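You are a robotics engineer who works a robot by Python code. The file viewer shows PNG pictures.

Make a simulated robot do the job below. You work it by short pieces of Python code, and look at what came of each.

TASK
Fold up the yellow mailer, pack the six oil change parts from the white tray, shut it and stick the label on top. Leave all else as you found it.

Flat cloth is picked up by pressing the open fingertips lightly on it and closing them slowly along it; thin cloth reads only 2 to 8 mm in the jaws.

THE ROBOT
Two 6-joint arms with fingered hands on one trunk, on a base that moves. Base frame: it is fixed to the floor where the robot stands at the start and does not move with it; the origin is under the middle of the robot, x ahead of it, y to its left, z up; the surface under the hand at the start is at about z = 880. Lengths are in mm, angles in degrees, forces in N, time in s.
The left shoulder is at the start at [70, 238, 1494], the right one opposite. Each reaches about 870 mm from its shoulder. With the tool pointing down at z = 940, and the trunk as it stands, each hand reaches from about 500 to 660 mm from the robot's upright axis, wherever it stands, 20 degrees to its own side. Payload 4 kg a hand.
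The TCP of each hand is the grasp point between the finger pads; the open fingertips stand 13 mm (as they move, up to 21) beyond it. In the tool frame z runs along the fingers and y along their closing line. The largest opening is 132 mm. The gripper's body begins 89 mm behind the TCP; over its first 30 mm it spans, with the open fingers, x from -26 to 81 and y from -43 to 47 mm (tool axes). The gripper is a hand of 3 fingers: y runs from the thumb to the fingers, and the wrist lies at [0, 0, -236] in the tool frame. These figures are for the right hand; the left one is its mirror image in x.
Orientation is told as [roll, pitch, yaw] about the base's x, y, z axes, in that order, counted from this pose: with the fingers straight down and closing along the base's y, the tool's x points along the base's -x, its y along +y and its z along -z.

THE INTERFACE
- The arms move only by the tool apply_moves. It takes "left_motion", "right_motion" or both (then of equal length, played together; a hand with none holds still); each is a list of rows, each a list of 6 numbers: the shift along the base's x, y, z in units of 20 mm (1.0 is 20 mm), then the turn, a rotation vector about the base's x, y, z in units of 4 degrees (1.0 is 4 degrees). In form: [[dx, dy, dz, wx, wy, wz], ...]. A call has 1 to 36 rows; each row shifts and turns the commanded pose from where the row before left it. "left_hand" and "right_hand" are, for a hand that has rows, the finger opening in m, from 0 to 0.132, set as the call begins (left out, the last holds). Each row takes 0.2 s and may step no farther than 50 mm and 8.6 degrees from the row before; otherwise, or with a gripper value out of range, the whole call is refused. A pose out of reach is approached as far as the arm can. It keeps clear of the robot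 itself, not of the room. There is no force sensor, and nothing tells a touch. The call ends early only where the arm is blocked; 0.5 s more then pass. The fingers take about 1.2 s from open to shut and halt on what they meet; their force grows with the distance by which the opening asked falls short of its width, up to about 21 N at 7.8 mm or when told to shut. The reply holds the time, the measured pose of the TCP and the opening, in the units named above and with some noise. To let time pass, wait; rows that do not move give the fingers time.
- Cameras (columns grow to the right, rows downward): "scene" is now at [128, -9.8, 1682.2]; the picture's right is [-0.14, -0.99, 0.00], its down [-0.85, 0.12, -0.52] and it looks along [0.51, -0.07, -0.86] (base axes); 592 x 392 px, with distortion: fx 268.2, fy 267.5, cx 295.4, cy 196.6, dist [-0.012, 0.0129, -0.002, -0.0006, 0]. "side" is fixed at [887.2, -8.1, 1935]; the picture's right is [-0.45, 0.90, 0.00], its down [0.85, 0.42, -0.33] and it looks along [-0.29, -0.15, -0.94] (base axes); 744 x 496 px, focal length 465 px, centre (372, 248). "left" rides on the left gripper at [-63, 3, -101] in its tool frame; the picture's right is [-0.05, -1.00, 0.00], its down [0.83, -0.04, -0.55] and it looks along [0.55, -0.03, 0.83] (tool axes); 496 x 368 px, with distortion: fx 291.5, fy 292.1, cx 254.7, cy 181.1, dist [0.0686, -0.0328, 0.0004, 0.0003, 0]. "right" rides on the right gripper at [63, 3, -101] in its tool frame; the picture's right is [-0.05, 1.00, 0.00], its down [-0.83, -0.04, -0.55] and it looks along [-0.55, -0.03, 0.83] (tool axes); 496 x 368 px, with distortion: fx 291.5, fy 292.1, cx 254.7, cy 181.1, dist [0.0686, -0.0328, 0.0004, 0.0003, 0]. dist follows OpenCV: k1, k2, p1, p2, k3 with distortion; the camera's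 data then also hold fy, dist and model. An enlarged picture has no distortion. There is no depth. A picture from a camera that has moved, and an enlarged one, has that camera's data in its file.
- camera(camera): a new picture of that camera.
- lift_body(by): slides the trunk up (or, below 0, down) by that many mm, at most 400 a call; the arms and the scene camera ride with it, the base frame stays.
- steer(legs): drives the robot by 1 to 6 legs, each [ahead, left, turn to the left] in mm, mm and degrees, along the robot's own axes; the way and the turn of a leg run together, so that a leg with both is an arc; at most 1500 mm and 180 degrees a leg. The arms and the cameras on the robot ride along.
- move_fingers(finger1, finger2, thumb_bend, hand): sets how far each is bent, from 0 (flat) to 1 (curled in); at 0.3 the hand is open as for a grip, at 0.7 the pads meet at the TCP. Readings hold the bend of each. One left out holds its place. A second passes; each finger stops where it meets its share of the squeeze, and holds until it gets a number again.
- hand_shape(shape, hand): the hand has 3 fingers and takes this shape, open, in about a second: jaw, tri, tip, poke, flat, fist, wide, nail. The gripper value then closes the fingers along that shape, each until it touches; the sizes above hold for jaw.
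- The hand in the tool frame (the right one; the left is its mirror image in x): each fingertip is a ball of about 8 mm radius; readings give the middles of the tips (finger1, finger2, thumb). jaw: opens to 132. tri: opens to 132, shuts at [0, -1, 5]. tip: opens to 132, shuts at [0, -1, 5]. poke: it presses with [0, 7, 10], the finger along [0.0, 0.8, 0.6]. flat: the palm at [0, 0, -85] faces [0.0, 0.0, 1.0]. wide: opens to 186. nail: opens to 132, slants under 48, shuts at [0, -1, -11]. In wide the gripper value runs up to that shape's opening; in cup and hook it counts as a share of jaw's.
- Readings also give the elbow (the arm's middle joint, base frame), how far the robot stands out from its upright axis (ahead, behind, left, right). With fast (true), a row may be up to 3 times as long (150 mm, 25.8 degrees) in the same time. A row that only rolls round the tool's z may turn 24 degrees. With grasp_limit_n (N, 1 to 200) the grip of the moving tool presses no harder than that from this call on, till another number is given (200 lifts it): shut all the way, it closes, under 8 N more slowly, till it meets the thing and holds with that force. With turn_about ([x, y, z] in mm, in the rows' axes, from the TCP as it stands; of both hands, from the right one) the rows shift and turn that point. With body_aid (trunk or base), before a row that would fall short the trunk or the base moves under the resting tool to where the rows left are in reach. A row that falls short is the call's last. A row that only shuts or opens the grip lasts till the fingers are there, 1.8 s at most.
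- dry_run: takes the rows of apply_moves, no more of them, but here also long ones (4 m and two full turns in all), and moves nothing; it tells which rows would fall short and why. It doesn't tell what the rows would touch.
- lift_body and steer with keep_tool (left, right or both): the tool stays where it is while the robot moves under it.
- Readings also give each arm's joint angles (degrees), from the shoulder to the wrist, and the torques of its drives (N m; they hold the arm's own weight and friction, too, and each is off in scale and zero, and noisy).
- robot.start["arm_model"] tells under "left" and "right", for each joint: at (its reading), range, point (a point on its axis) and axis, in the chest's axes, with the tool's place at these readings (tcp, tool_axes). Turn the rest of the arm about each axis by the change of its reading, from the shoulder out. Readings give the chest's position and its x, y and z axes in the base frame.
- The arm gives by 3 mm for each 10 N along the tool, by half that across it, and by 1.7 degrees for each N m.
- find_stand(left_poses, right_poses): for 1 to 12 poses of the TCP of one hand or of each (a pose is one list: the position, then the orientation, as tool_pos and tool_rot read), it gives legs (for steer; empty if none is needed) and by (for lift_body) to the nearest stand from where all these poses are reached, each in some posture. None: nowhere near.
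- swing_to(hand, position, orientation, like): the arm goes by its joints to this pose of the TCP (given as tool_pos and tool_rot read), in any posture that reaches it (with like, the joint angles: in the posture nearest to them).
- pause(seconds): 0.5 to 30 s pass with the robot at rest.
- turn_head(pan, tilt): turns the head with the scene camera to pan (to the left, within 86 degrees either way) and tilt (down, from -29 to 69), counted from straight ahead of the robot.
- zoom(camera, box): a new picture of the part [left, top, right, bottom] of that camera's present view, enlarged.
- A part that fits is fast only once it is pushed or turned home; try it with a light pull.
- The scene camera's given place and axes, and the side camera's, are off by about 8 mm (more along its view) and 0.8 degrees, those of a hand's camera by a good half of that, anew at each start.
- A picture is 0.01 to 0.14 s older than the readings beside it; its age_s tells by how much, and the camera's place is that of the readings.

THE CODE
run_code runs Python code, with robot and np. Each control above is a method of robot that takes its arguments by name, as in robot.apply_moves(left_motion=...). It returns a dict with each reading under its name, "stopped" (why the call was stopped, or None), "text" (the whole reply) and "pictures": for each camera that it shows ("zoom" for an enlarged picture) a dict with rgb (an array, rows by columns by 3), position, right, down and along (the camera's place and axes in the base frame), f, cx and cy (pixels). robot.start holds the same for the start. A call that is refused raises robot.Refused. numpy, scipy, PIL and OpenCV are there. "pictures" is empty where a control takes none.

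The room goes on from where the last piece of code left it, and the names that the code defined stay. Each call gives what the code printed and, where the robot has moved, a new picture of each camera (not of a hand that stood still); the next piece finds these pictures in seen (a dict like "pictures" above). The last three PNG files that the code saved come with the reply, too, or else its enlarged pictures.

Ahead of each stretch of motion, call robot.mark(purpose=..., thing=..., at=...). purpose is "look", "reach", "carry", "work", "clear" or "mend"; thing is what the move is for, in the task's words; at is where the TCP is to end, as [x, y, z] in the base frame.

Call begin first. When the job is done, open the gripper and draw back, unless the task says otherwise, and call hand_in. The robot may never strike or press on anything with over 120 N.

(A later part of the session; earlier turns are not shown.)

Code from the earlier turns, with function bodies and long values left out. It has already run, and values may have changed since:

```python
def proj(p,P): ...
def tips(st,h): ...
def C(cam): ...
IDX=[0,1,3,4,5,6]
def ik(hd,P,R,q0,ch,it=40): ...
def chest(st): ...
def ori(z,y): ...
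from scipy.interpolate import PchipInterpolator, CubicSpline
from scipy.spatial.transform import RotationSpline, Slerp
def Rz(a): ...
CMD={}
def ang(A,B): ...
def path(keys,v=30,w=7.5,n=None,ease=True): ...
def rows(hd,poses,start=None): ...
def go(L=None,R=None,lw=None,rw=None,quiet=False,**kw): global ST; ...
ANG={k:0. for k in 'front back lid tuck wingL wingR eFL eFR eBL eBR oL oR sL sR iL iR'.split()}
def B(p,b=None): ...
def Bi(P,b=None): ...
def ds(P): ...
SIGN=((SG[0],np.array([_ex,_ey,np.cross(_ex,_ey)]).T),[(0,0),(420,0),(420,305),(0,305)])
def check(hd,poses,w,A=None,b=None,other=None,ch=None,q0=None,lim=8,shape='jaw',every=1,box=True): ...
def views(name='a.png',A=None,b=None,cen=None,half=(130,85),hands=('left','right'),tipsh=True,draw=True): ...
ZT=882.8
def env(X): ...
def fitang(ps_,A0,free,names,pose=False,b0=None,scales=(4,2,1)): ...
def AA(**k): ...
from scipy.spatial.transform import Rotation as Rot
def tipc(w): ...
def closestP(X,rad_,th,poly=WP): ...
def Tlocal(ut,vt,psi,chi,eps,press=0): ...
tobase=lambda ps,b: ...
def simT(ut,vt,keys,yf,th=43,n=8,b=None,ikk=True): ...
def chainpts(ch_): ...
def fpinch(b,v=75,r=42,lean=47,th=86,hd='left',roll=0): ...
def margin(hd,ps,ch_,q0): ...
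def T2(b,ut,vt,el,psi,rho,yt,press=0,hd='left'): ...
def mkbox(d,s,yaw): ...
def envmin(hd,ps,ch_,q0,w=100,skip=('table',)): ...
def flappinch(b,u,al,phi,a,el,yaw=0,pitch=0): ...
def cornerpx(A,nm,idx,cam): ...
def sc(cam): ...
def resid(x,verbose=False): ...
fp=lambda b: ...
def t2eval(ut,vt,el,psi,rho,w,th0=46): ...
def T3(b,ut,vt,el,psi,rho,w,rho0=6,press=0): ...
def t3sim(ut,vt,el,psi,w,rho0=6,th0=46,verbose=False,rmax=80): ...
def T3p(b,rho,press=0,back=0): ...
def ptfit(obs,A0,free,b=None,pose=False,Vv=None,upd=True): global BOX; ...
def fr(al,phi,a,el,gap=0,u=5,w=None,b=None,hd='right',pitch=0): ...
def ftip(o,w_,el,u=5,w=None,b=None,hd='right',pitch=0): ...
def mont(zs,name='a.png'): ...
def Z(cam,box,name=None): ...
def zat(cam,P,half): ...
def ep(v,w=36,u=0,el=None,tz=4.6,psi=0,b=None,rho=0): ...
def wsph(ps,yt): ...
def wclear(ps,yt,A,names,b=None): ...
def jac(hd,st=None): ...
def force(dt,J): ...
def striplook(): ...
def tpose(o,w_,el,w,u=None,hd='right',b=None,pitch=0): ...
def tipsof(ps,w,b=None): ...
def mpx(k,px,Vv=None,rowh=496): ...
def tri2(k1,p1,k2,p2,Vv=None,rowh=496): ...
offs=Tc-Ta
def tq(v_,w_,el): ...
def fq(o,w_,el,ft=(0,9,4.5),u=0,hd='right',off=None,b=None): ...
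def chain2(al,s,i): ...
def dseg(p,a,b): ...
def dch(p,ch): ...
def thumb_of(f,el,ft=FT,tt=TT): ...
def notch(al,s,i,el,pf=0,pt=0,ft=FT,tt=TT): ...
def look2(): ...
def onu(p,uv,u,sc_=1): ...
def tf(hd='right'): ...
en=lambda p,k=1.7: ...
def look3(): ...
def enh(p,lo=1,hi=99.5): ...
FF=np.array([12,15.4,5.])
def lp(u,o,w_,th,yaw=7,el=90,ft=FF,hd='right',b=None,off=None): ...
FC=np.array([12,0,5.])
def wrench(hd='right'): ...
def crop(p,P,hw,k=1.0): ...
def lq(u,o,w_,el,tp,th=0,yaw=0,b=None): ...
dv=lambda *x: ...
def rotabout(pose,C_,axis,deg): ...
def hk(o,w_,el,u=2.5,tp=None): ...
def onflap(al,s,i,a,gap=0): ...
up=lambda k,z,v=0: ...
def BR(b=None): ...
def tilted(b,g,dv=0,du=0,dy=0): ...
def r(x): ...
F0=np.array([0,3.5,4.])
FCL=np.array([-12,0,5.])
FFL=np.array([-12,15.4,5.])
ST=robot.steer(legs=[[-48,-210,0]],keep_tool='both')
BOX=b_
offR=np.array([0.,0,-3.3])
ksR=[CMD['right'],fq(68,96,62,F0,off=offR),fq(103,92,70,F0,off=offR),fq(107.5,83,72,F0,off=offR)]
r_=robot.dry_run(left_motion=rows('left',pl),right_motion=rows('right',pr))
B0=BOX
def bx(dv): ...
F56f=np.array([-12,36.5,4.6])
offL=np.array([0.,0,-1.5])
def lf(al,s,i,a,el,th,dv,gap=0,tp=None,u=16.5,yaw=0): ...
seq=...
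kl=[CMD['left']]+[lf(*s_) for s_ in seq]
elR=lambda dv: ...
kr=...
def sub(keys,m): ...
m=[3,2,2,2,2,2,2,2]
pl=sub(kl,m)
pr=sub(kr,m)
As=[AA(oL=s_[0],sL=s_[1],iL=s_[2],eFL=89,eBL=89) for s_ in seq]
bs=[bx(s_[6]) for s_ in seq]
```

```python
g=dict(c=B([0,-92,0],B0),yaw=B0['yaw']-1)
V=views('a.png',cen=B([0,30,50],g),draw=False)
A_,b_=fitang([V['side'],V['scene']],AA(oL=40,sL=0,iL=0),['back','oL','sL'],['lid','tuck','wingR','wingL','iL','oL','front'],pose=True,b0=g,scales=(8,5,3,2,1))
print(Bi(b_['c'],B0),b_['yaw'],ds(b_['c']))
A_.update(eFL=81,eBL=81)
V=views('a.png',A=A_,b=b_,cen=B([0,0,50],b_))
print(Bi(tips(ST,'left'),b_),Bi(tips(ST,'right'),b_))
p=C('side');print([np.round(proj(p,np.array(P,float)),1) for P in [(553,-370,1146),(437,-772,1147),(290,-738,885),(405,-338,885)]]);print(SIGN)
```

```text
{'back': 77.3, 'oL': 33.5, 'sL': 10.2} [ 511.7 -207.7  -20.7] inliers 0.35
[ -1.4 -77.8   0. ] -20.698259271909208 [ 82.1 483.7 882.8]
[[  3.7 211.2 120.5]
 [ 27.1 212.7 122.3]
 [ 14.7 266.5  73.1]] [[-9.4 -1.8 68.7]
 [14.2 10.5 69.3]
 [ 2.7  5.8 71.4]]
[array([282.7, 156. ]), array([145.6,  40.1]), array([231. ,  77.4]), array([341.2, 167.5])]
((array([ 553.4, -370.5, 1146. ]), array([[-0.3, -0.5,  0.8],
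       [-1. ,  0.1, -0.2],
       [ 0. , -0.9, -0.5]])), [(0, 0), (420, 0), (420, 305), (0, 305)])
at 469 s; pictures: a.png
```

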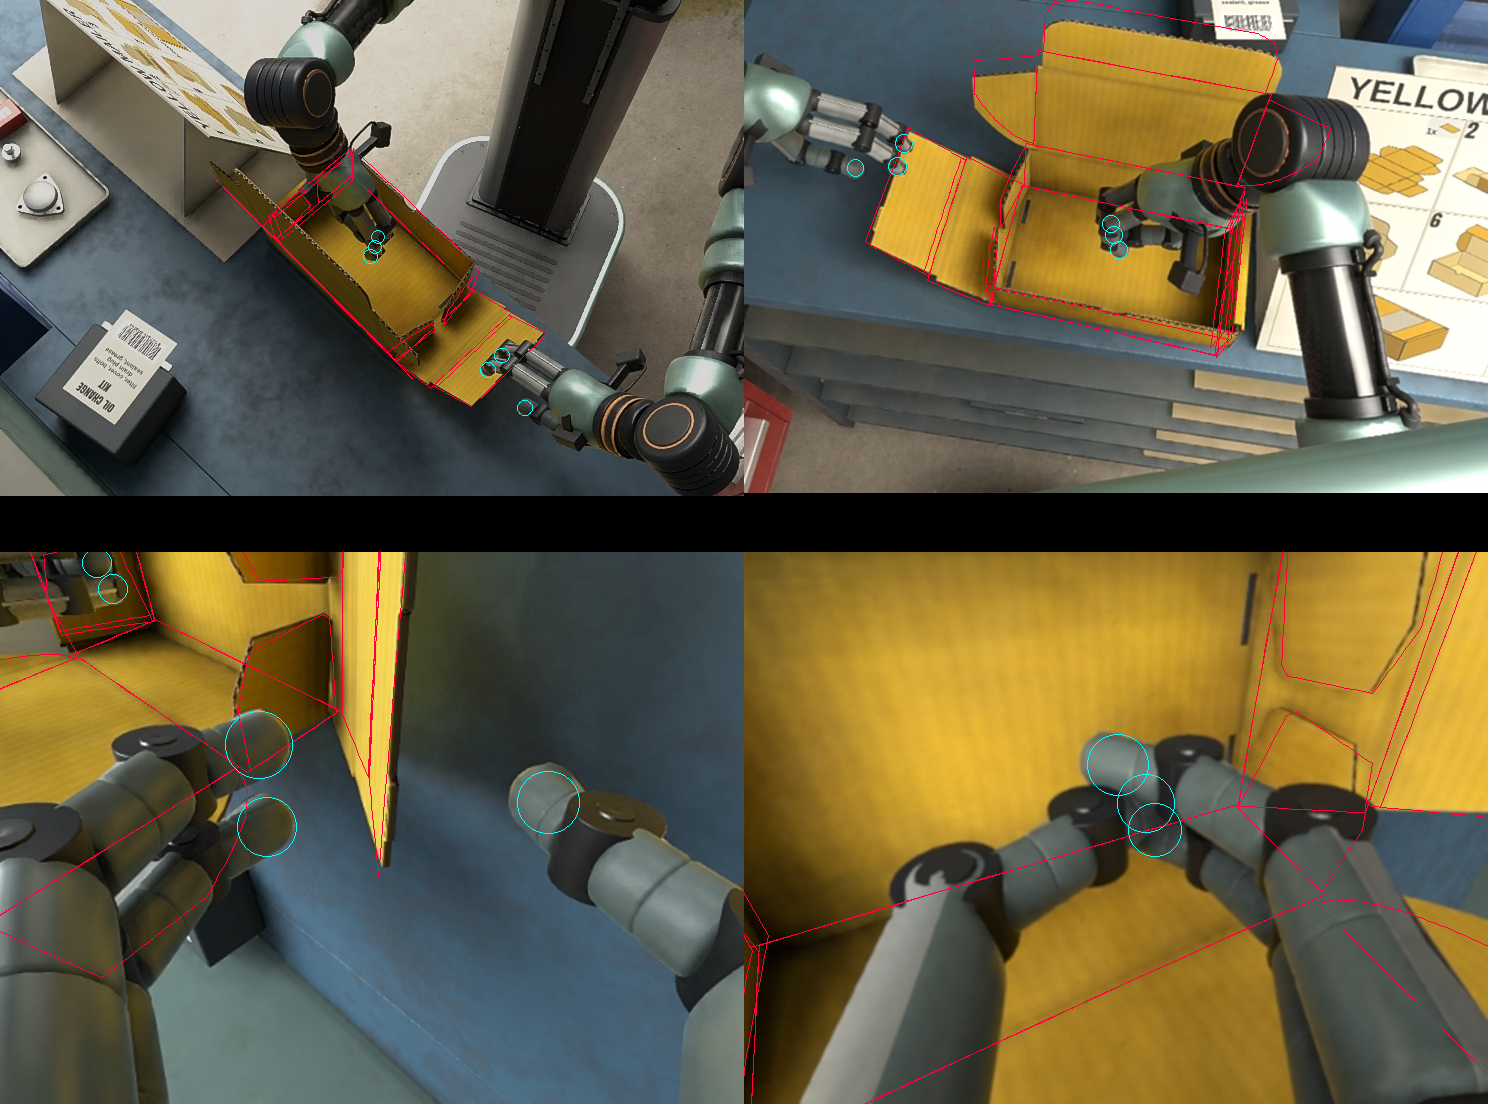

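```python
import time, inspect
g=dict(c=np.array([511,-212,ZT]),yaw=-18.5)
A0=AA(back=84.5,oL=39,sL=0,iL=0,sR=85,iR=95)
V=views('a.png',A0,g,draw=False,half=(140,95))
for y0 in (-16,-19,-22):
    A_,b_=fitang([V['side'],V['scene']],A0,['oL'],['lid','tuck','wingR','wingL','iL','oL','front'],pose=True,b0=dict(g,yaw=y0),scales=(5,3,2,1))
V=views('b.png',A_,b_,half=(140,95))
```

```text
{'oL': 35.3} [ 516.7 -215.6  -18.7] inliers 0.32
{'oL': 35.3} [ 516.7 -215.6  -18.7] inliers 0.32
{'oL': 35.3} [ 516.7 -215.6  -18.7] inliers 0.32
at 474 s; pictures: a.png, b.png
```

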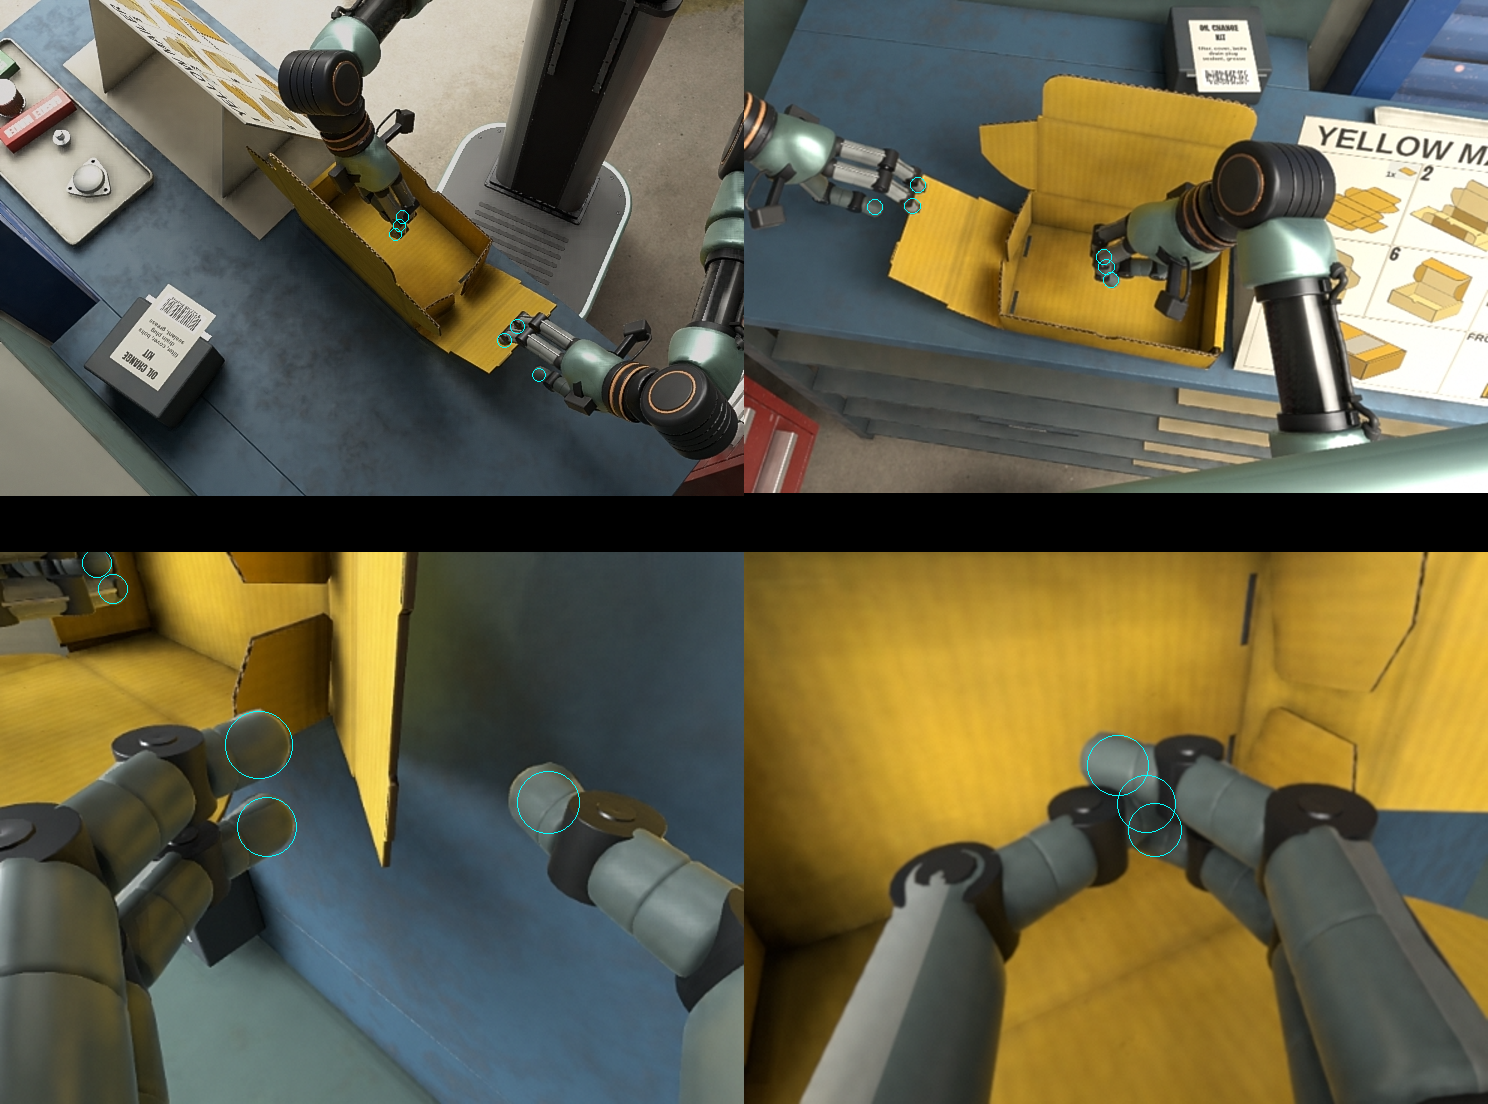

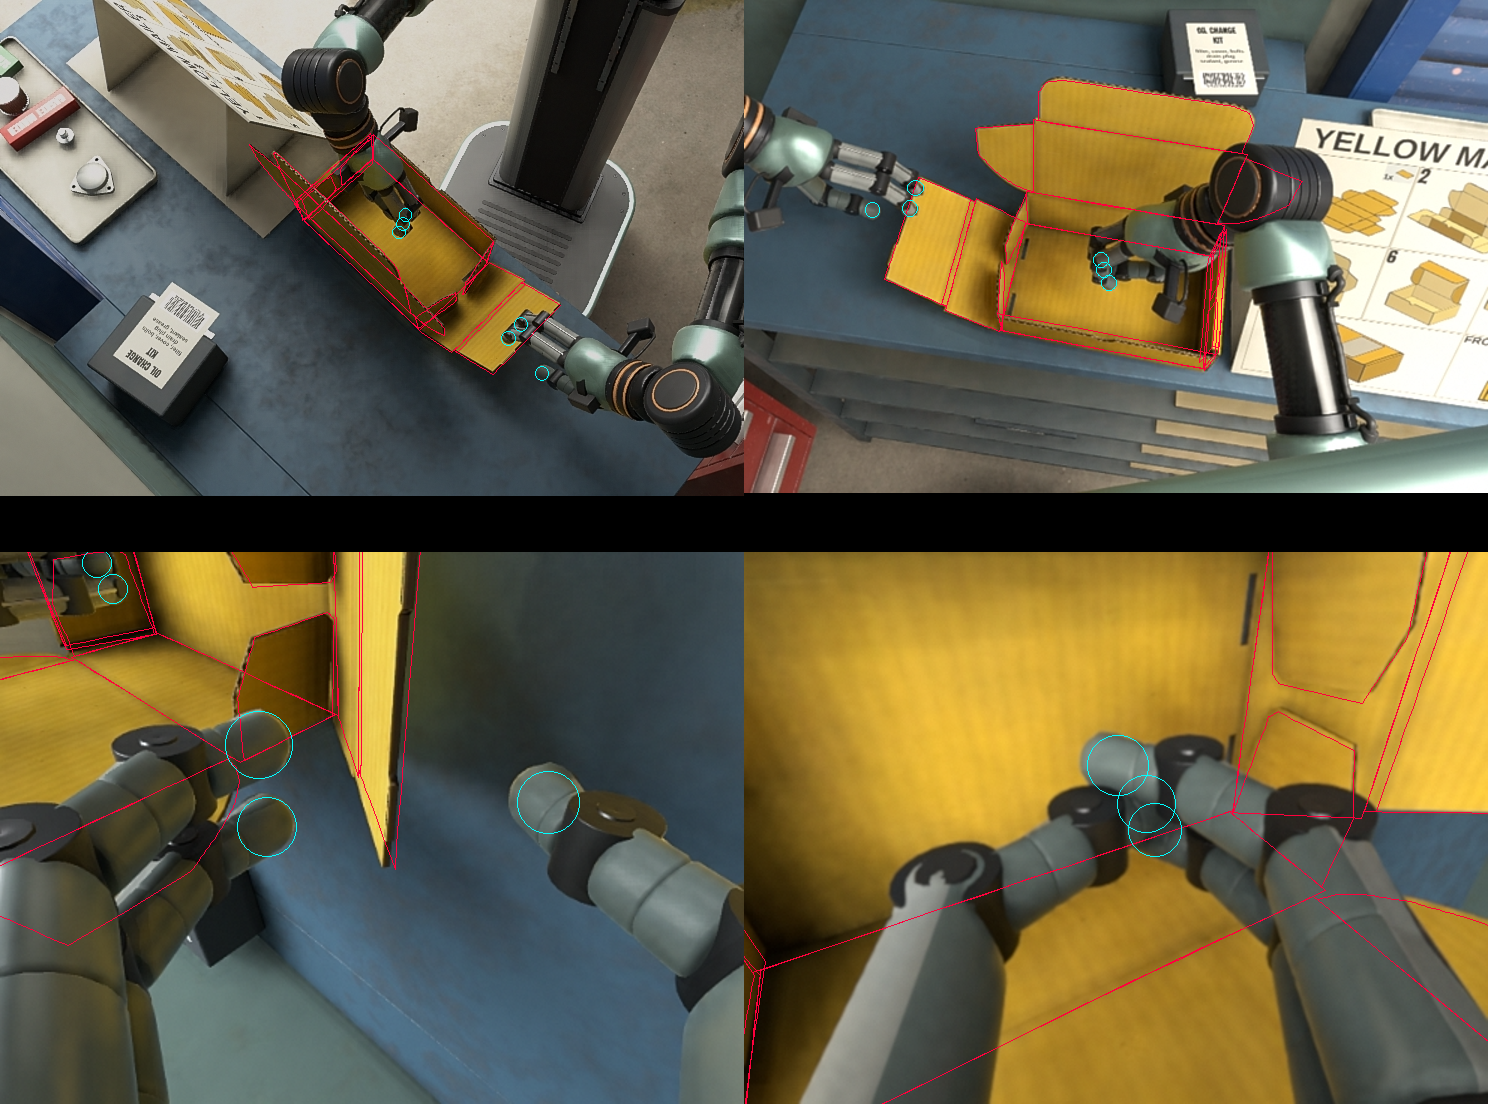

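```python
BOX=b_; ANG.update(A_); B0=dict(BOX)
print(ds(BOX['c']), offL, offR, offs, F56f, FCL, FFL, FF, FC)
print(np.round([Bi(t) for t in tips(ST,'left')],1), np.round([Bi(t) for t in tips(ST,'right')],1))
print(np.round(ST['right_joint angles']),np.round(ST['left_joint angles']))
```

```text
[ 89.  490.  882.8] [ 0.   0.  -1.5] [ 0.   0.  -3.3] [ 3.   0.  -2.4] [-12.   36.5   4.6] [-12.   0.   5.] [-12.   15.4   5. ] [12.  15.4  5. ] [12.  0.  5.]
[[  3.8 216.9 120.5]
 [ 27.3 217.6 122.3]
 [ 16.8 271.7  73.1]] [[-16.7   4.5  68.7]
 [  7.3  16.   69.3]
 [ -4.4  11.7  71.4]]
[-11.  -5.   0. 116.  22. -96. -71.] [  19.    3.    0.   80.   46. -106.  -99.]
at 474 s; pictures: none, as the robot has not moved
```

```python
def rfloor(b,v,el,op,wz=8,u=0,yaw=0):
    z=np.array([0,np.cos(np.radians(el)),-np.sin(np.radians(el))]); R=ori(z,[1,0,0])
    t=tipc(op); f=np.array([-12,t[0],t[1]]); th=np.array([0,-t[0],t[1]])
    best=min(np.arange(-15,15,.25),key=lambda r:abs((R@Rz(r)@(f-th))[2]))
    R=BR(b)@Rz(yaw)@R@Rz(best)
    return B([u,v,wz],b)-R@((f+th)/2),R
ch=chest(ST)
for dv in (100,130,160):
  for v,el,op in ((0,45,70),(-10,45,70),(0,40,70),(10,38,70),(-10,48,80)):
    ps=rfloor(bx(dv),v,el,op)
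    print(dv,v,el,op,'wrist',np.round(Bi(ps[0]-236*ps[1][:,2],bx(dv))),end=' ')
    for q0 in ([-11,-5,0,116,22,-96,-71],):
        q=np.array(q0,float); p=path([CMD['right'],ps],n=8)
        for x in p: q,e,_=ik('right',*x,q,ch)
        check('right',[ps],op,ANG,bx(dv),q0=q,lim=12)
seq=[(36,0,0,58,36,0),(62,8,8,54,35,0),(87,22,22,50,38,0),(90,45,43,46,45,0),(90,51,49,44,50,10),(90,60,58,44,58,15),(90,68,67,44,68,25)]
for dv in (100,130,160):
    print('dv',dv)
    check('left',[lf(*s,dv) for s in seq],56,[AA(oL=s[0],sL=s[1],iL=s[2],eFL=90,eBL=90) for s in seq],bx(dv),lim=4)
```

```text
100 0 45 70 wrist [  -1. -166.  182.] 0 [ 548 -120  898] [ -8  -9  94  35 -75   3]  table:f2tip:3 base:f2tip:-1 front:th:3 back:f2:5 lid:f1:12 eBR:lamp:10 oR:lamp:-3 sR:lamp:-4 iR:lamp:-4
100 -10 45 70 wrist [  -1. -176.  182.] 0 [ 545 -129  898] [ -9  -8  95  36 -75   3]  table:f2tip:3 sign:wrist:15 base:f2tip:-1 front:th:3 back:f2:5 lid:f1:12 eBR:lamp:11 eFR:palm:7 oR:lamp:-3 sR:lamp:-3 iR:palm:-1
100 0 40 70 wrist [  -1. -180.  167.] 0 [ 548 -120  898] [ -9  -7  92  43 -72   0]  table:f2tip:3 sign:wrist:8 base:f2tip:-1 front:th:3 back:f2:5 eBR:lamp:1 eFR:palm:4 oR:lamp:-13 sR:lamp:-13 iR:lamp:-9
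100 10 38 70 wrist [  -1. -176.  161.] 0 [ 551 -111  898] [ -8  -7  91  45 -71  -2]  table:f2tip:3 sign:wrist:11 base:f2tip:-1 front:th:3 back:f2:5 eBR:lamp:-2 eFR:lamp:2 oR:lamp:-11 sR:lamp:-17 iR:lamp:-17
100 -10 48 80 wrist [  -1. -167.  191.] 0 [ 545 -129  898] [ -8 -10  96  31 -76   5]  table:f2tip:3 base:f2tip:-1 front:th:2 back:f2:4 lid:f1:10 oR:lamp:2 sR:lamp:2 iR:lamp:3
130 0 45 70 wrist [  -1. -166.  182.] 0 [558 -91 898] [ -6 -10  92  30 -74   2] IK!40 table:f2tip:3 base:f2tip:-1 front:th:3 back:f2:5 lid:f1:12 eBR:lamp:10 oR:lamp:-3 sR:lamp:-4 iR:lamp:-4
130 -10 45 70 wrist [  -1. -176.  182.] 0 [ 555 -101  898] [ -7 -10  93  32 -74   3] IK!25 table:f2tip:3 base:f2tip:-1 front:th:3 back:f2:5 lid:f1:12 eBR:lamp:11 eFR:palm:7 oR:lamp:-3 sR:lamp:-3 iR:palm:-1
130 0 40 70 wrist [  -1. -180.  167.] 0 [558 -92 898] [ -7 -10  90  39 -71  -1] IK!12 table:f2tip:3 base:f2tip:-1 front:th:3 back:f2:5 eBR:lamp:1 eFR:palm:4 oR:lamp:-13 sR:lamp:-13 iR:lamp:-9
130 10 38 70 wrist [  -1. -176.  161.] 0 [561 -83 898] [ -6 -10  88  41 -70  -2] IK!16 table:f2tip:3 base:f2tip:-1 front:th:3 back:f2:5 eBR:lamp:-2 eFR:lamp:2 oR:lamp:-11 sR:lamp:-17 iR:lamp:-17
130 -10 48 80 wrist [  -1. -167.  191.] 0 [ 555 -100  898] [ -7 -10  94  27 -76   5] IK!42 table:f2tip:3 base:f2tip:-1 front:th:2 back:f2:4 lid:f1:10 oR:lamp:2 sR:lamp:2 iR:lamp:3
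160 0 45 70 wrist [  -1. -166.  182.] 0 [568 -63 898] [ -5 -10  89  26 -73   3] IK!82 table:f2tip:3 base:f2tip:-1 front:th:3 back:f2:5 lid:f1:12 eBR:lamp:10 oR:lamp:-3 sR:lamp:-4 iR:lamp:-4
160 -10 45 70 wrist [  -1. -176.  182.] 0 [564 -72 898] [ -5 -10  90  28 -73   2] IK!68 table:f2tip:3 base:f2tip:-1 front:th:3 back:f2:5 lid:f1:12 eBR:lamp:11 eFR:palm:7 oR:lamp:-3 sR:lamp:-3 iR:palm:-1
160 0 40 70 wrist [  -1. -180.  167.] 0 [567 -64 898] [ -5 -10  87  35 -70  -1] IK!54 table:f2tip:3 base:f2tip:-1 front:th:3 back:f2:5 eBR:lamp:1 eFR:palm:4 oR:lamp:-13 sR:lamp:-13 iR:lamp:-9
160 10 38 70 wrist [  -1. -176.  161.] 0 [570 -54 898] [ -4 -10  85  37 -69  -2] IK!57 table:f2tip:3 base:f2tip:-1 front:th:3 back:f2:5 eBR:lamp:-2 eFR:lamp:2 oR:lamp:-11 sR:lamp:-17 iR:lamp:-17
160 -10 48 80 wrist [  -1. -167.  191.] 0 [565 -72 898] [ -5 -10  91  23 -75   5] IK!86 table:f2tip:3 base:f2tip:-1 front:th:2 back:f2:4 lid:f1:10 oR:lamp:2 sR:lamp:2 iR:lamp:3
dv 100
0 [657 110 925] [  45   13   19   53  -99 -130] IK!25 iL:f1:-4
1 [638  53 972] [  34    9   46   58 -105 -113]  iL:f2tip:0
2 [613 -21 974] [  25    1   64   51 -105 -103]  iL:f2tip:-1
3 [605 -42 943] [  23   -3   66   40 -101 -104]  eBL:thtip:-5 oL:thtip:-8 iL:f1tip:-1
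4 [609 -42 938] [  16   -4   76   37  -96 -109]  eBL:thtip:-1 oL:thtip:-3 iL:f1tip:-1
5 [611 -38 929] [  11   -7   84   28  -92 -111]  oL:thtip:4 iL:f1tip:-1
6 [612 -31 925] [   2  -10   94   19  -81 -115] IK!8 iL:f1tip:-1
dv 130
0 [666 138 925] [  46   15   19   52 -102 -132] IK!45 iL:f1:-4
1 [647  82 972] [  39   12   37   57 -105 -118]  iL:f2tip:0
2 [622   8 974] [  28    4   60   53 -105 -106]  iL:f2tip:-1
3 [615 -14 943] [  25    0   63   43 -102 -105]  eBL:thtip:-5 oL:thtip:-8 iL:f1tip:-1
4 [619 -13 938] [  18    0   74   40  -96 -110]  eBL:thtip:-1 oL:thtip:-3 iL:f1tip:-1
5 [620 -10 929] [  13   -3   82   32  -92 -111]  oL:thtip:4 iL:f1tip:-1
6 [622  -3 925] [   4   -6   93   24  -82 -115]  iL:f1tip:-1
dv 160
0 [676 166 925] [  46   16   19   52 -105 -134] IK!66 iL:f1:-4
1 [657 110 972] [  47   14   21   55 -103 -126]  iL:f2tip:0
2 [632  36 974] [  30    7   55   55 -105 -108]  iL:f2tip:-1
3 [625  14 943] [  27    3   59   45 -102 -108]  eBL:thtip:-5 oL:thtip:-8 iL:f1tip:-1
4 [628  15 938] [  20    3   71   44  -96 -111]  eBL:thtip:-1 oL:thtip:-3 iL:f1tip:-1
5 [630  19 929] [  15    1   79   36  -92 -112]  oL:thtip:4 iL:f1tip:-1
6 [631  26 925] [   6   -1   91   28  -81 -115]  iL:f1tip:-1
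at 474 s; pictures: none, as the robot has not moved
```

```python
ch0=chest(ST)
def chz(dz): return (ch0[0]+[0,0,dz],ch0[1])
def reach(hd,ps,ch,q0):
    q,e,pts=ik(hd,*ps,q0,ch,it=60); return e,q
qR=np.array([-8,-9,0,94,35,-75,3.]); qL=np.array(ST['left_joint angles'])
def lfw(al,s,i,a,el,th,dv,op,gap=0,u=17):
    t=tipc(op); return lf(al,s,i,a,el,th,dv,gap=gap,tp=(-12,t[0],t[1]),u=u)
for dz in (0,-30,-60):
  for dv in (75,85,95,105):
    o=[]
    for v,el in ((0,50),(-10,52),(10,47)):
        ps=rfloor(bx(dv),v,el,66,u=2); m=envmin('right',ps,chz(dz),qR,66); o.append((v,el,round(m[4][1],1),m[1],m[3]))
    e1,q1=reach('left',lfw(35,0,0,83,38,0,dv,30,gap=-8),chz(dz),qL)
    e2,q2=reach('left',lfw(35,0,0,62,32,0,dv,30,gap=2),chz(dz),qL)
    e3,q3=reach('left',lfw(90,51,49,44,52,10,dv,60),chz(dz),qL)
    e4,q4=reach('left',lfw(90,62,60,44,58,20,dv,50),chz(dz),qL)
    print(dz,dv,o,'L',round(e1),round(q1[3]),round(e2),round(q2[3]),'q2',round(q3[1],1),round(q4[1],1))
for dz in (0,-30,-60):
    print(dz,[(dv,round(reach('left',lq(17.5,105,10,90,FCL,th=50,yaw=0,b=bx(dv)),chz(dz),[2,-10,0,94,19,-81,-115])[1][1],1),round(reach('left',lq(17.5,105,10,90,FCL,th=50,yaw=0,b=bx(dv)),chz(dz),[2,-10,0,94,19,-81,-115])[0])) for dv in (120,140,160,180)])
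```

```text
0 75 [(0, 50, np.float64(-8.3), 18, 'wrist'), (-10, 52, np.float64(-7.9), 16, 'wrist'), (10, 47, np.float64(-8.1), 16, 'wrist')] L 0 31 19 19 q2 -8.3 -10.0
0 85 [(0, 50, np.float64(-9.9), 26, 'wrist'), (-10, 52, np.float64(-9.6), 25, 'wrist'), (10, 47, np.float64(-9.7), 25, 'wrist')] L 0 25 25 19 q2 -6.9 -9.0
0 95 [(0, 50, np.float64(-10.0), 35, 'wrist'), (-10, 52, np.float64(-10.0), 33, 'wrist'), (10, 47, np.float64(-10.0), 34, 'wrist')] L 0 14 31 19 q2 -5.6 -7.5
0 105 [(0, 50, np.float64(-10.0), 44, 'fore'), (-10, 52, np.float64(-10.0), 42, 'wrist'), (10, 47, np.float64(-10.0), 42, 'fore')] L 18 16 37 19 q2 -4.2 -6.0
-30 75 [(0, 50, np.float64(-9.3), 18, 'wrist'), (-10, 52, np.float64(-8.8), 16, 'wrist'), (10, 47, np.float64(-9.1), 16, 'wrist')] L 0 43 0 21 q2 -8.9 -10.0
-30 85 [(0, 50, np.float64(-10.0), 26, 'wrist'), (-10, 52, np.float64(-10.0), 25, 'wrist'), (10, 47, np.float64(-10.0), 25, 'wrist')] L 0 40 2 16 q2 -7.4 -9.8
-30 95 [(0, 50, np.float64(-10.0), 35, 'wrist'), (-10, 52, np.float64(-10.0), 33, 'wrist'), (10, 47, np.float64(-10.0), 34, 'wrist')] L 0 36 11 19 q2 -6.0 -8.1
-30 105 [(0, 50, np.float64(-10.0), 38, 'fore'), (-10, 52, np.float64(-10.0), 40, 'fore'), (10, 47, np.float64(-10.0), 37, 'fore')] L 0 31 17 19 q2 -4.5 -6.5
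-60 75 [(0, 50, np.float64(-10.0), 18, 'wrist'), (-10, 52, np.float64(-9.8), 16, 'wrist'), (10, 47, np.float64(-10.0), 16, 'wrist')] L 0 51 0 38 q2 -9.6 -10.0
-60 85 [(0, 50, np.float64(-10.0), 26, 'wrist'), (-10, 52, np.float64(-10.0), 25, 'wrist'), (10, 47, np.float64(-10.0), 25, 'wrist')] L 0 48 0 35 q2 -8.0 -10.0
-60 95 [(0, 50, np.float64(-10.0), 34, 'fore'), (-10, 52, np.float64(-10.0), 33, 'wrist'), (10, 47, np.float64(-10.0), 33, 'fore')] L 0 46 0 30 q2 -6.4 -8.8
-60 105 [(0, 50, np.float64(-10.0), 33, 'fore'), (-10, 52, np.float64(-10.0), 34, 'fore'), (10, 47, np.float64(-10.0), 31, 'fore')] L 0 42 0 23 q2 -4.9 -7.0
0 [(120, np.float64(-10.0), 66), (140, np.float64(-10.0), 37), (160, np.float64(-10.0), 7), (180, np.float64(-7.1), 0)]
-30 [(120, np.float64(-10.0), 79), (140, np.float64(-10.0), 48), (160, np.float64(-10.0), 17), (180, np.float64(-8.0), 0)]
-60 [(120, np.float64(-10.0), 92), (140, np.float64(-10.0), 59), (160, np.float64(-10.0), 27), (180, np.float64(-9.1), 0)]
at 474 s; pictures: none, as the robot has not moved
```

```python
DV=80; ch=chest(ST)
def flapmid(al,a):
    c_=chain2(al,0,0); d=(c_[3]-c_[2])/67.7; return c_[2]+d*a+np.array([d[1],-d[0]])*0.5
pm=flapmid(35.3,52); print(pm)
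Lp=lq(16,pm[0],pm[1]+offL[2],46,(0,0,4.5))
L1=path([CMD['left'],Lp],v=20)
check('left',L1,56,ANG,BOX,lim=5)
n=9
Rend=rfloor(bx(0),0,50,66,wz=16+offR[2],u=2)
Rrel=path([CMD['right'],rfloor(bx(0),4,55,66,wz=48,u=0,yaw=22),Rend],n=n+3)
fr=np.r_[np.cumsum([.5]+[1]*(n-2)+[.5])/(n-1),1,1,1]
sh=lambda f:BR()@np.array([0,DV*f,0])
R2=[(p[0]+sh(f),p[1]) for p,f in zip(Rrel,fr)]
L2=[(Lp[0]+sh(f),Lp[1]) for f in fr]
print([round(ang(a[1],b[1]),1) for a,b in zip([CMD['right']]+R2,R2)])
check('right',R2,[30,50]+[66]*10,ANG,[bx(DV*f) for f in fr],lim=8)
check('left',L2,4,ANG,[bx(DV*f) for f in fr],lim=-3,every=4)
```

```text
[218.5  72.7]
0 [607   2 969] [  21    2   74   44 -105 -101]  
1 [603 -11 957] [  21    0   71   43 -105 -102]  
[np.float64(4.0), np.float64(8.0), np.float64(8.0), np.float64(8.0), np.float64(8.0), np.float64(8.0), np.float64(8.0), np.float64(8.0), np.float64(7.6), np.float64(8.0), np.float64(8.0), np.float64(4.0)]
0 [ 516 -198  949] [-10  -7 113  21 -96 -67]  
1 [ 520 -189  949] [ -8  -8 111  20 -97 -60]  
2 [ 523 -180  948] [ -6  -9 109  19 -99 -52]  
3 [ 527 -172  947] [ -5 -10 107  19 -99 -44] IK!2 
4 [ 530 -163  946] [  -3  -10  105   20 -100  -36] IK!7 
5 [ 534 -155  944] [  -2  -10  103   20 -100  -28] IK!11 tuck:wrist:3
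6 [ 537 -146  942] [   0  -10  100   21 -100  -20] IK!14 tuck:wrist:-2
7 [ 541 -138  940] [  1 -10  98  23 -99 -13] IK!16 lid:f2:6 tuck:wrist:-6
8 [ 543 -134  937] [  0 -10  97  25 -97  -6] IK!11 lid:f2:3 tuck:wrist:-3
9 [ 543 -136  926] [ -3 -10  99  27 -90  -1] IK!2 back:f2:5 lid:f2:3
10 [ 544 -138  911] [ -7  -9  99  29 -82   3]  back:f2:4 lid:f2:6
11 [ 544 -139  903] [ -9  -9  98  29 -78   5]  table:thtip:8 base:thtip:4 front:th:6 back:f2:4
0 [604  -6 957] [  22    1   70   43 -105 -103]  
4 [617  32 957] [  25    5   66   47 -105 -105]  
8 [629  65 957] [  28    9   60   49 -105 -108]  
11 [629  65 957] [  28    9   60   49 -105 -108]
at 474 s; pictures: none, as the robot has not moved
```

```python
N=13
tt=np.cumsum([.5]+[1]*(N-2)+[.5])/(N-1)
sl=Slerp([0,1],Rot.from_matrix([CMD['right'][1],Rend[1]]))
p0=Bi(CMD['right'][0]);p1=Bi(Rend[0]); print(p0,p1)
fr=np.clip(np.r_[np.cumsum([.5]+[1]*8+[.5])/9,1,1,1],0,1)
R2=[]
for t,f in zip(tt,fr):
    p=p0+(p1-p0)*np.array([t,min(1,t*2.2),np.interp(t,[0,.3,.65,1],[0,0,.35,1])])+np.array([0,-10*np.sin(np.pi*t),0])
    R2.append((B(p)+sh(f),sl(t).as_matrix()))
L2=[(Lp[0]+sh(f),Lp[1]) for f in fr]
print([round(ang(a[1],b[1]),1) for a,b in zip([CMD['right']]+R2,R2)])
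check('right',R2,[30,50]+[64]*11,ANG,[bx(DV*f) for f in fr],lim=8)
```

```text
[-6.1 11.2 66.6] [ 1.1  1.6 20. ]
[np.float64(3.5), np.float64(7.0), np.float64(7.0), np.float64(7.0), np.float64(7.0), np.float64(7.0), np.float64(7.0), np.float64(7.0), np.float64(7.0), np.float64(7.0), np.float64(7.0), np.float64(7.0), np.float64(3.5)]
0 [ 516 -201  949] [-10  -6 114  22 -95 -67]  
1 [ 518 -197  949] [-10  -6 113  23 -95 -60]  
2 [ 520 -192  949] [ -9  -6 112  24 -95 -53]  
3 [ 522 -188  949] [ -9  -6 111  25 -94 -47]  
4 [ 524 -182  946] [ -9  -6 110  26 -93 -40]  
5 [ 527 -176  942] [ -8  -6 109  27 -92 -34]  
6 [ 530 -168  938] [ -8  -7 107  27 -90 -28]  
7 [ 534 -159  934] [ -8  -8 106  27 -89 -21]  
8 [ 538 -150  928] [ -8  -9 104  26 -87 -16]  
9 [ 541 -144  921] [ -8 -10 102  27 -84 -10]  
10 [ 542 -142  914] [ -8  -9 100  28 -82  -4]  back:f2:6 lid:f2:6
11 [ 543 -140  906] [ -8  -9  99  29 -80   2]  base:thtip:7 front:th:7 back:f2:5
12 [ 544 -139  903] [ -9  -9  98  30 -78   5]  table:f2tip:8 base:f2tip:4 front:th:6 back:f2:4
at 474 s; pictures: none, as the robot has not moved
```

```python
robot.mark(purpose="mend",thing="yellow mailer (slide it back from the sign by its left flap)",at=[float(x) for x in L2[-1][0]])
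ok=go(L=L1)
ok=ok and go(L=[CMD['left']],lw=0,grasp_limit_n=9)
print(np.round([Bi(t) for t in tips(ST,'left')],1))
V=views('a.png',ANG,BOX)
```

```text
t 475.5 stopped None base [128.8, -96.0, 0.5] chest z 1430.3
left [600.3 -11.5 960.6] err [-2.6 -0.7  3.3] [ 0.1  0.2 -0. ] w 56.0 q [  20.5    0.    73.1   43.  -105.9 -101.4] 
    tq [11.08, 0.22, 5.64, 0.56, -0.1, 0.06] tips [[-12.0, 36.1, 4.5], [11.5, 36.6, 4.1], [0.4, -36.5, 3.8]]
t 478.1 stopped None base [128.8, -96.0, 0.5] chest z 1430.3
left [600.4 -11.5 960.8] err [-2.5 -0.7  3.5] [ 0.1  0.2 -0. ] w 0.0 q [  20.5    0.    73.1   43.  -105.9 -101.4] 
    tq [11.12, 0.17, 5.79, 0.45, -0.01, 0.0] tips [[-12.2, 8.0, 5.3], [12.7, 7.9, 5.0], [0.4, -8.7, 4.5]]
[[  1.7 210.8  79.8]
 [ 26.6 211.1  79.8]
 [ 14.2 223.3  68.7]]
at 479 s; pictures: scene, left, side, a.png
```

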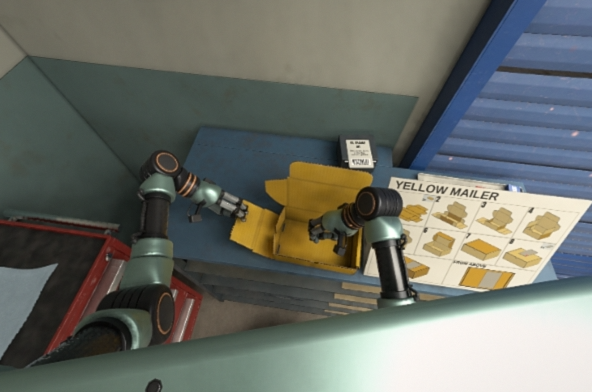

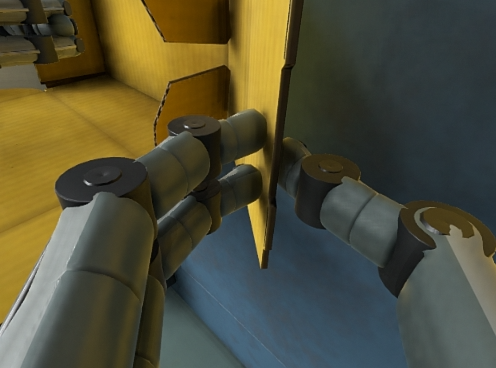

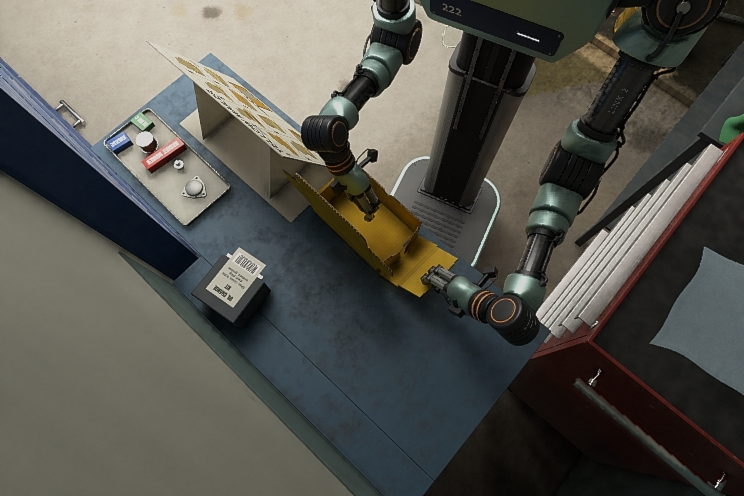

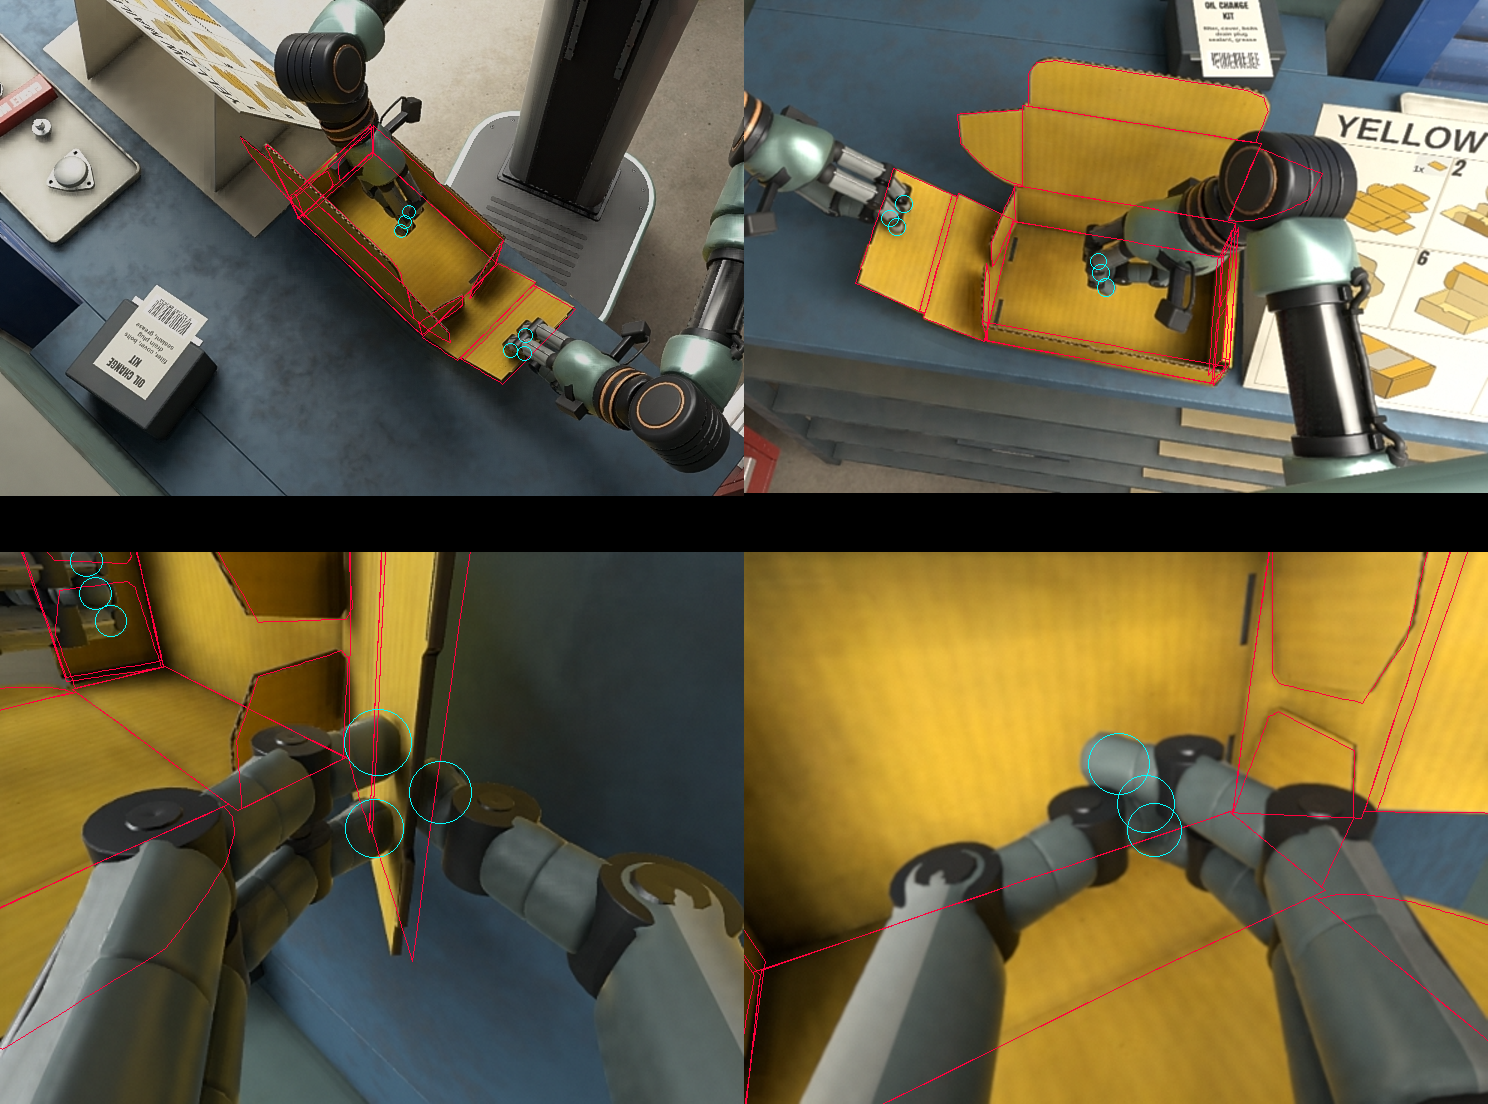

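```python
L2b=[(p[0]-[0,0,1.5],p[1]) for p in L2]
ok=go(L=L2b,R=R2,rw=64)
V=views('a.png',ANG,bx(DV),draw=False)
A_,b_=fitang([V['side'],V['scene']],ANG,['oL'],['lid','tuck','wingR','wingL','iL','oL','front'],pose=True,b0=bx(DV),scales=(4,2,1))
print(bx(DV)); print(np.round([Bi(t,b_) for t in tips(ST,'left')],1),np.round([Bi(t,b_) for t in tips(ST,'right')],1))
V=views('a.png',A_,b_)
```

```text
t 484.1 stopped None base [128.8, -96.0, 0.5] chest z 1431.7
left [626.   66.6 958.5] err [-2.5  1.7  2.7] [-0.   0.2 -0. ] w 0.0 q [  26.6    9.    62.7   49.5 -105.7 -107.4] 
    tq [11.87, 2.84, 6.55, 0.44, -0.19, 0.02] tips [[-12.2, 8.0, 5.3], [12.7, 7.9, 5.0], [0.4, -7.8, 4.0]]
right [ 545.  -140.1  905.5] err [ 1.1 -1.4  2.7] [ 0.1 -0.3  0.1] w 63.5 q [ -9.   -9.4  99.7  29.3 -79.2   5.4] 
    tq [5.75, -3.66, 7.17, 0.49, 0.23, -0.1] tips [[11.9, 40.6, 5.6], [-12.4, 39.7, 4.8], [0.6, -40.9, 3.9]]
{'oL': 34.3} [ 542.8 -142.   -18. ] inliers 0.41
{'c': array([ 542.3, -139.9,  882.8]), 'yaw': np.float64(-18.695693000786346)}
[[  2.3 214.8  77.5]
 [ 27.2 214.8  77.6]
 [ 15.  226.9  67.4]] [[ 40.1  19.1  29.9]
 [ 42.6   0.1  15. ]
 [-39.    1.4  16.2]]
at 484 s; pictures: scene, right, left, side, a.png
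```

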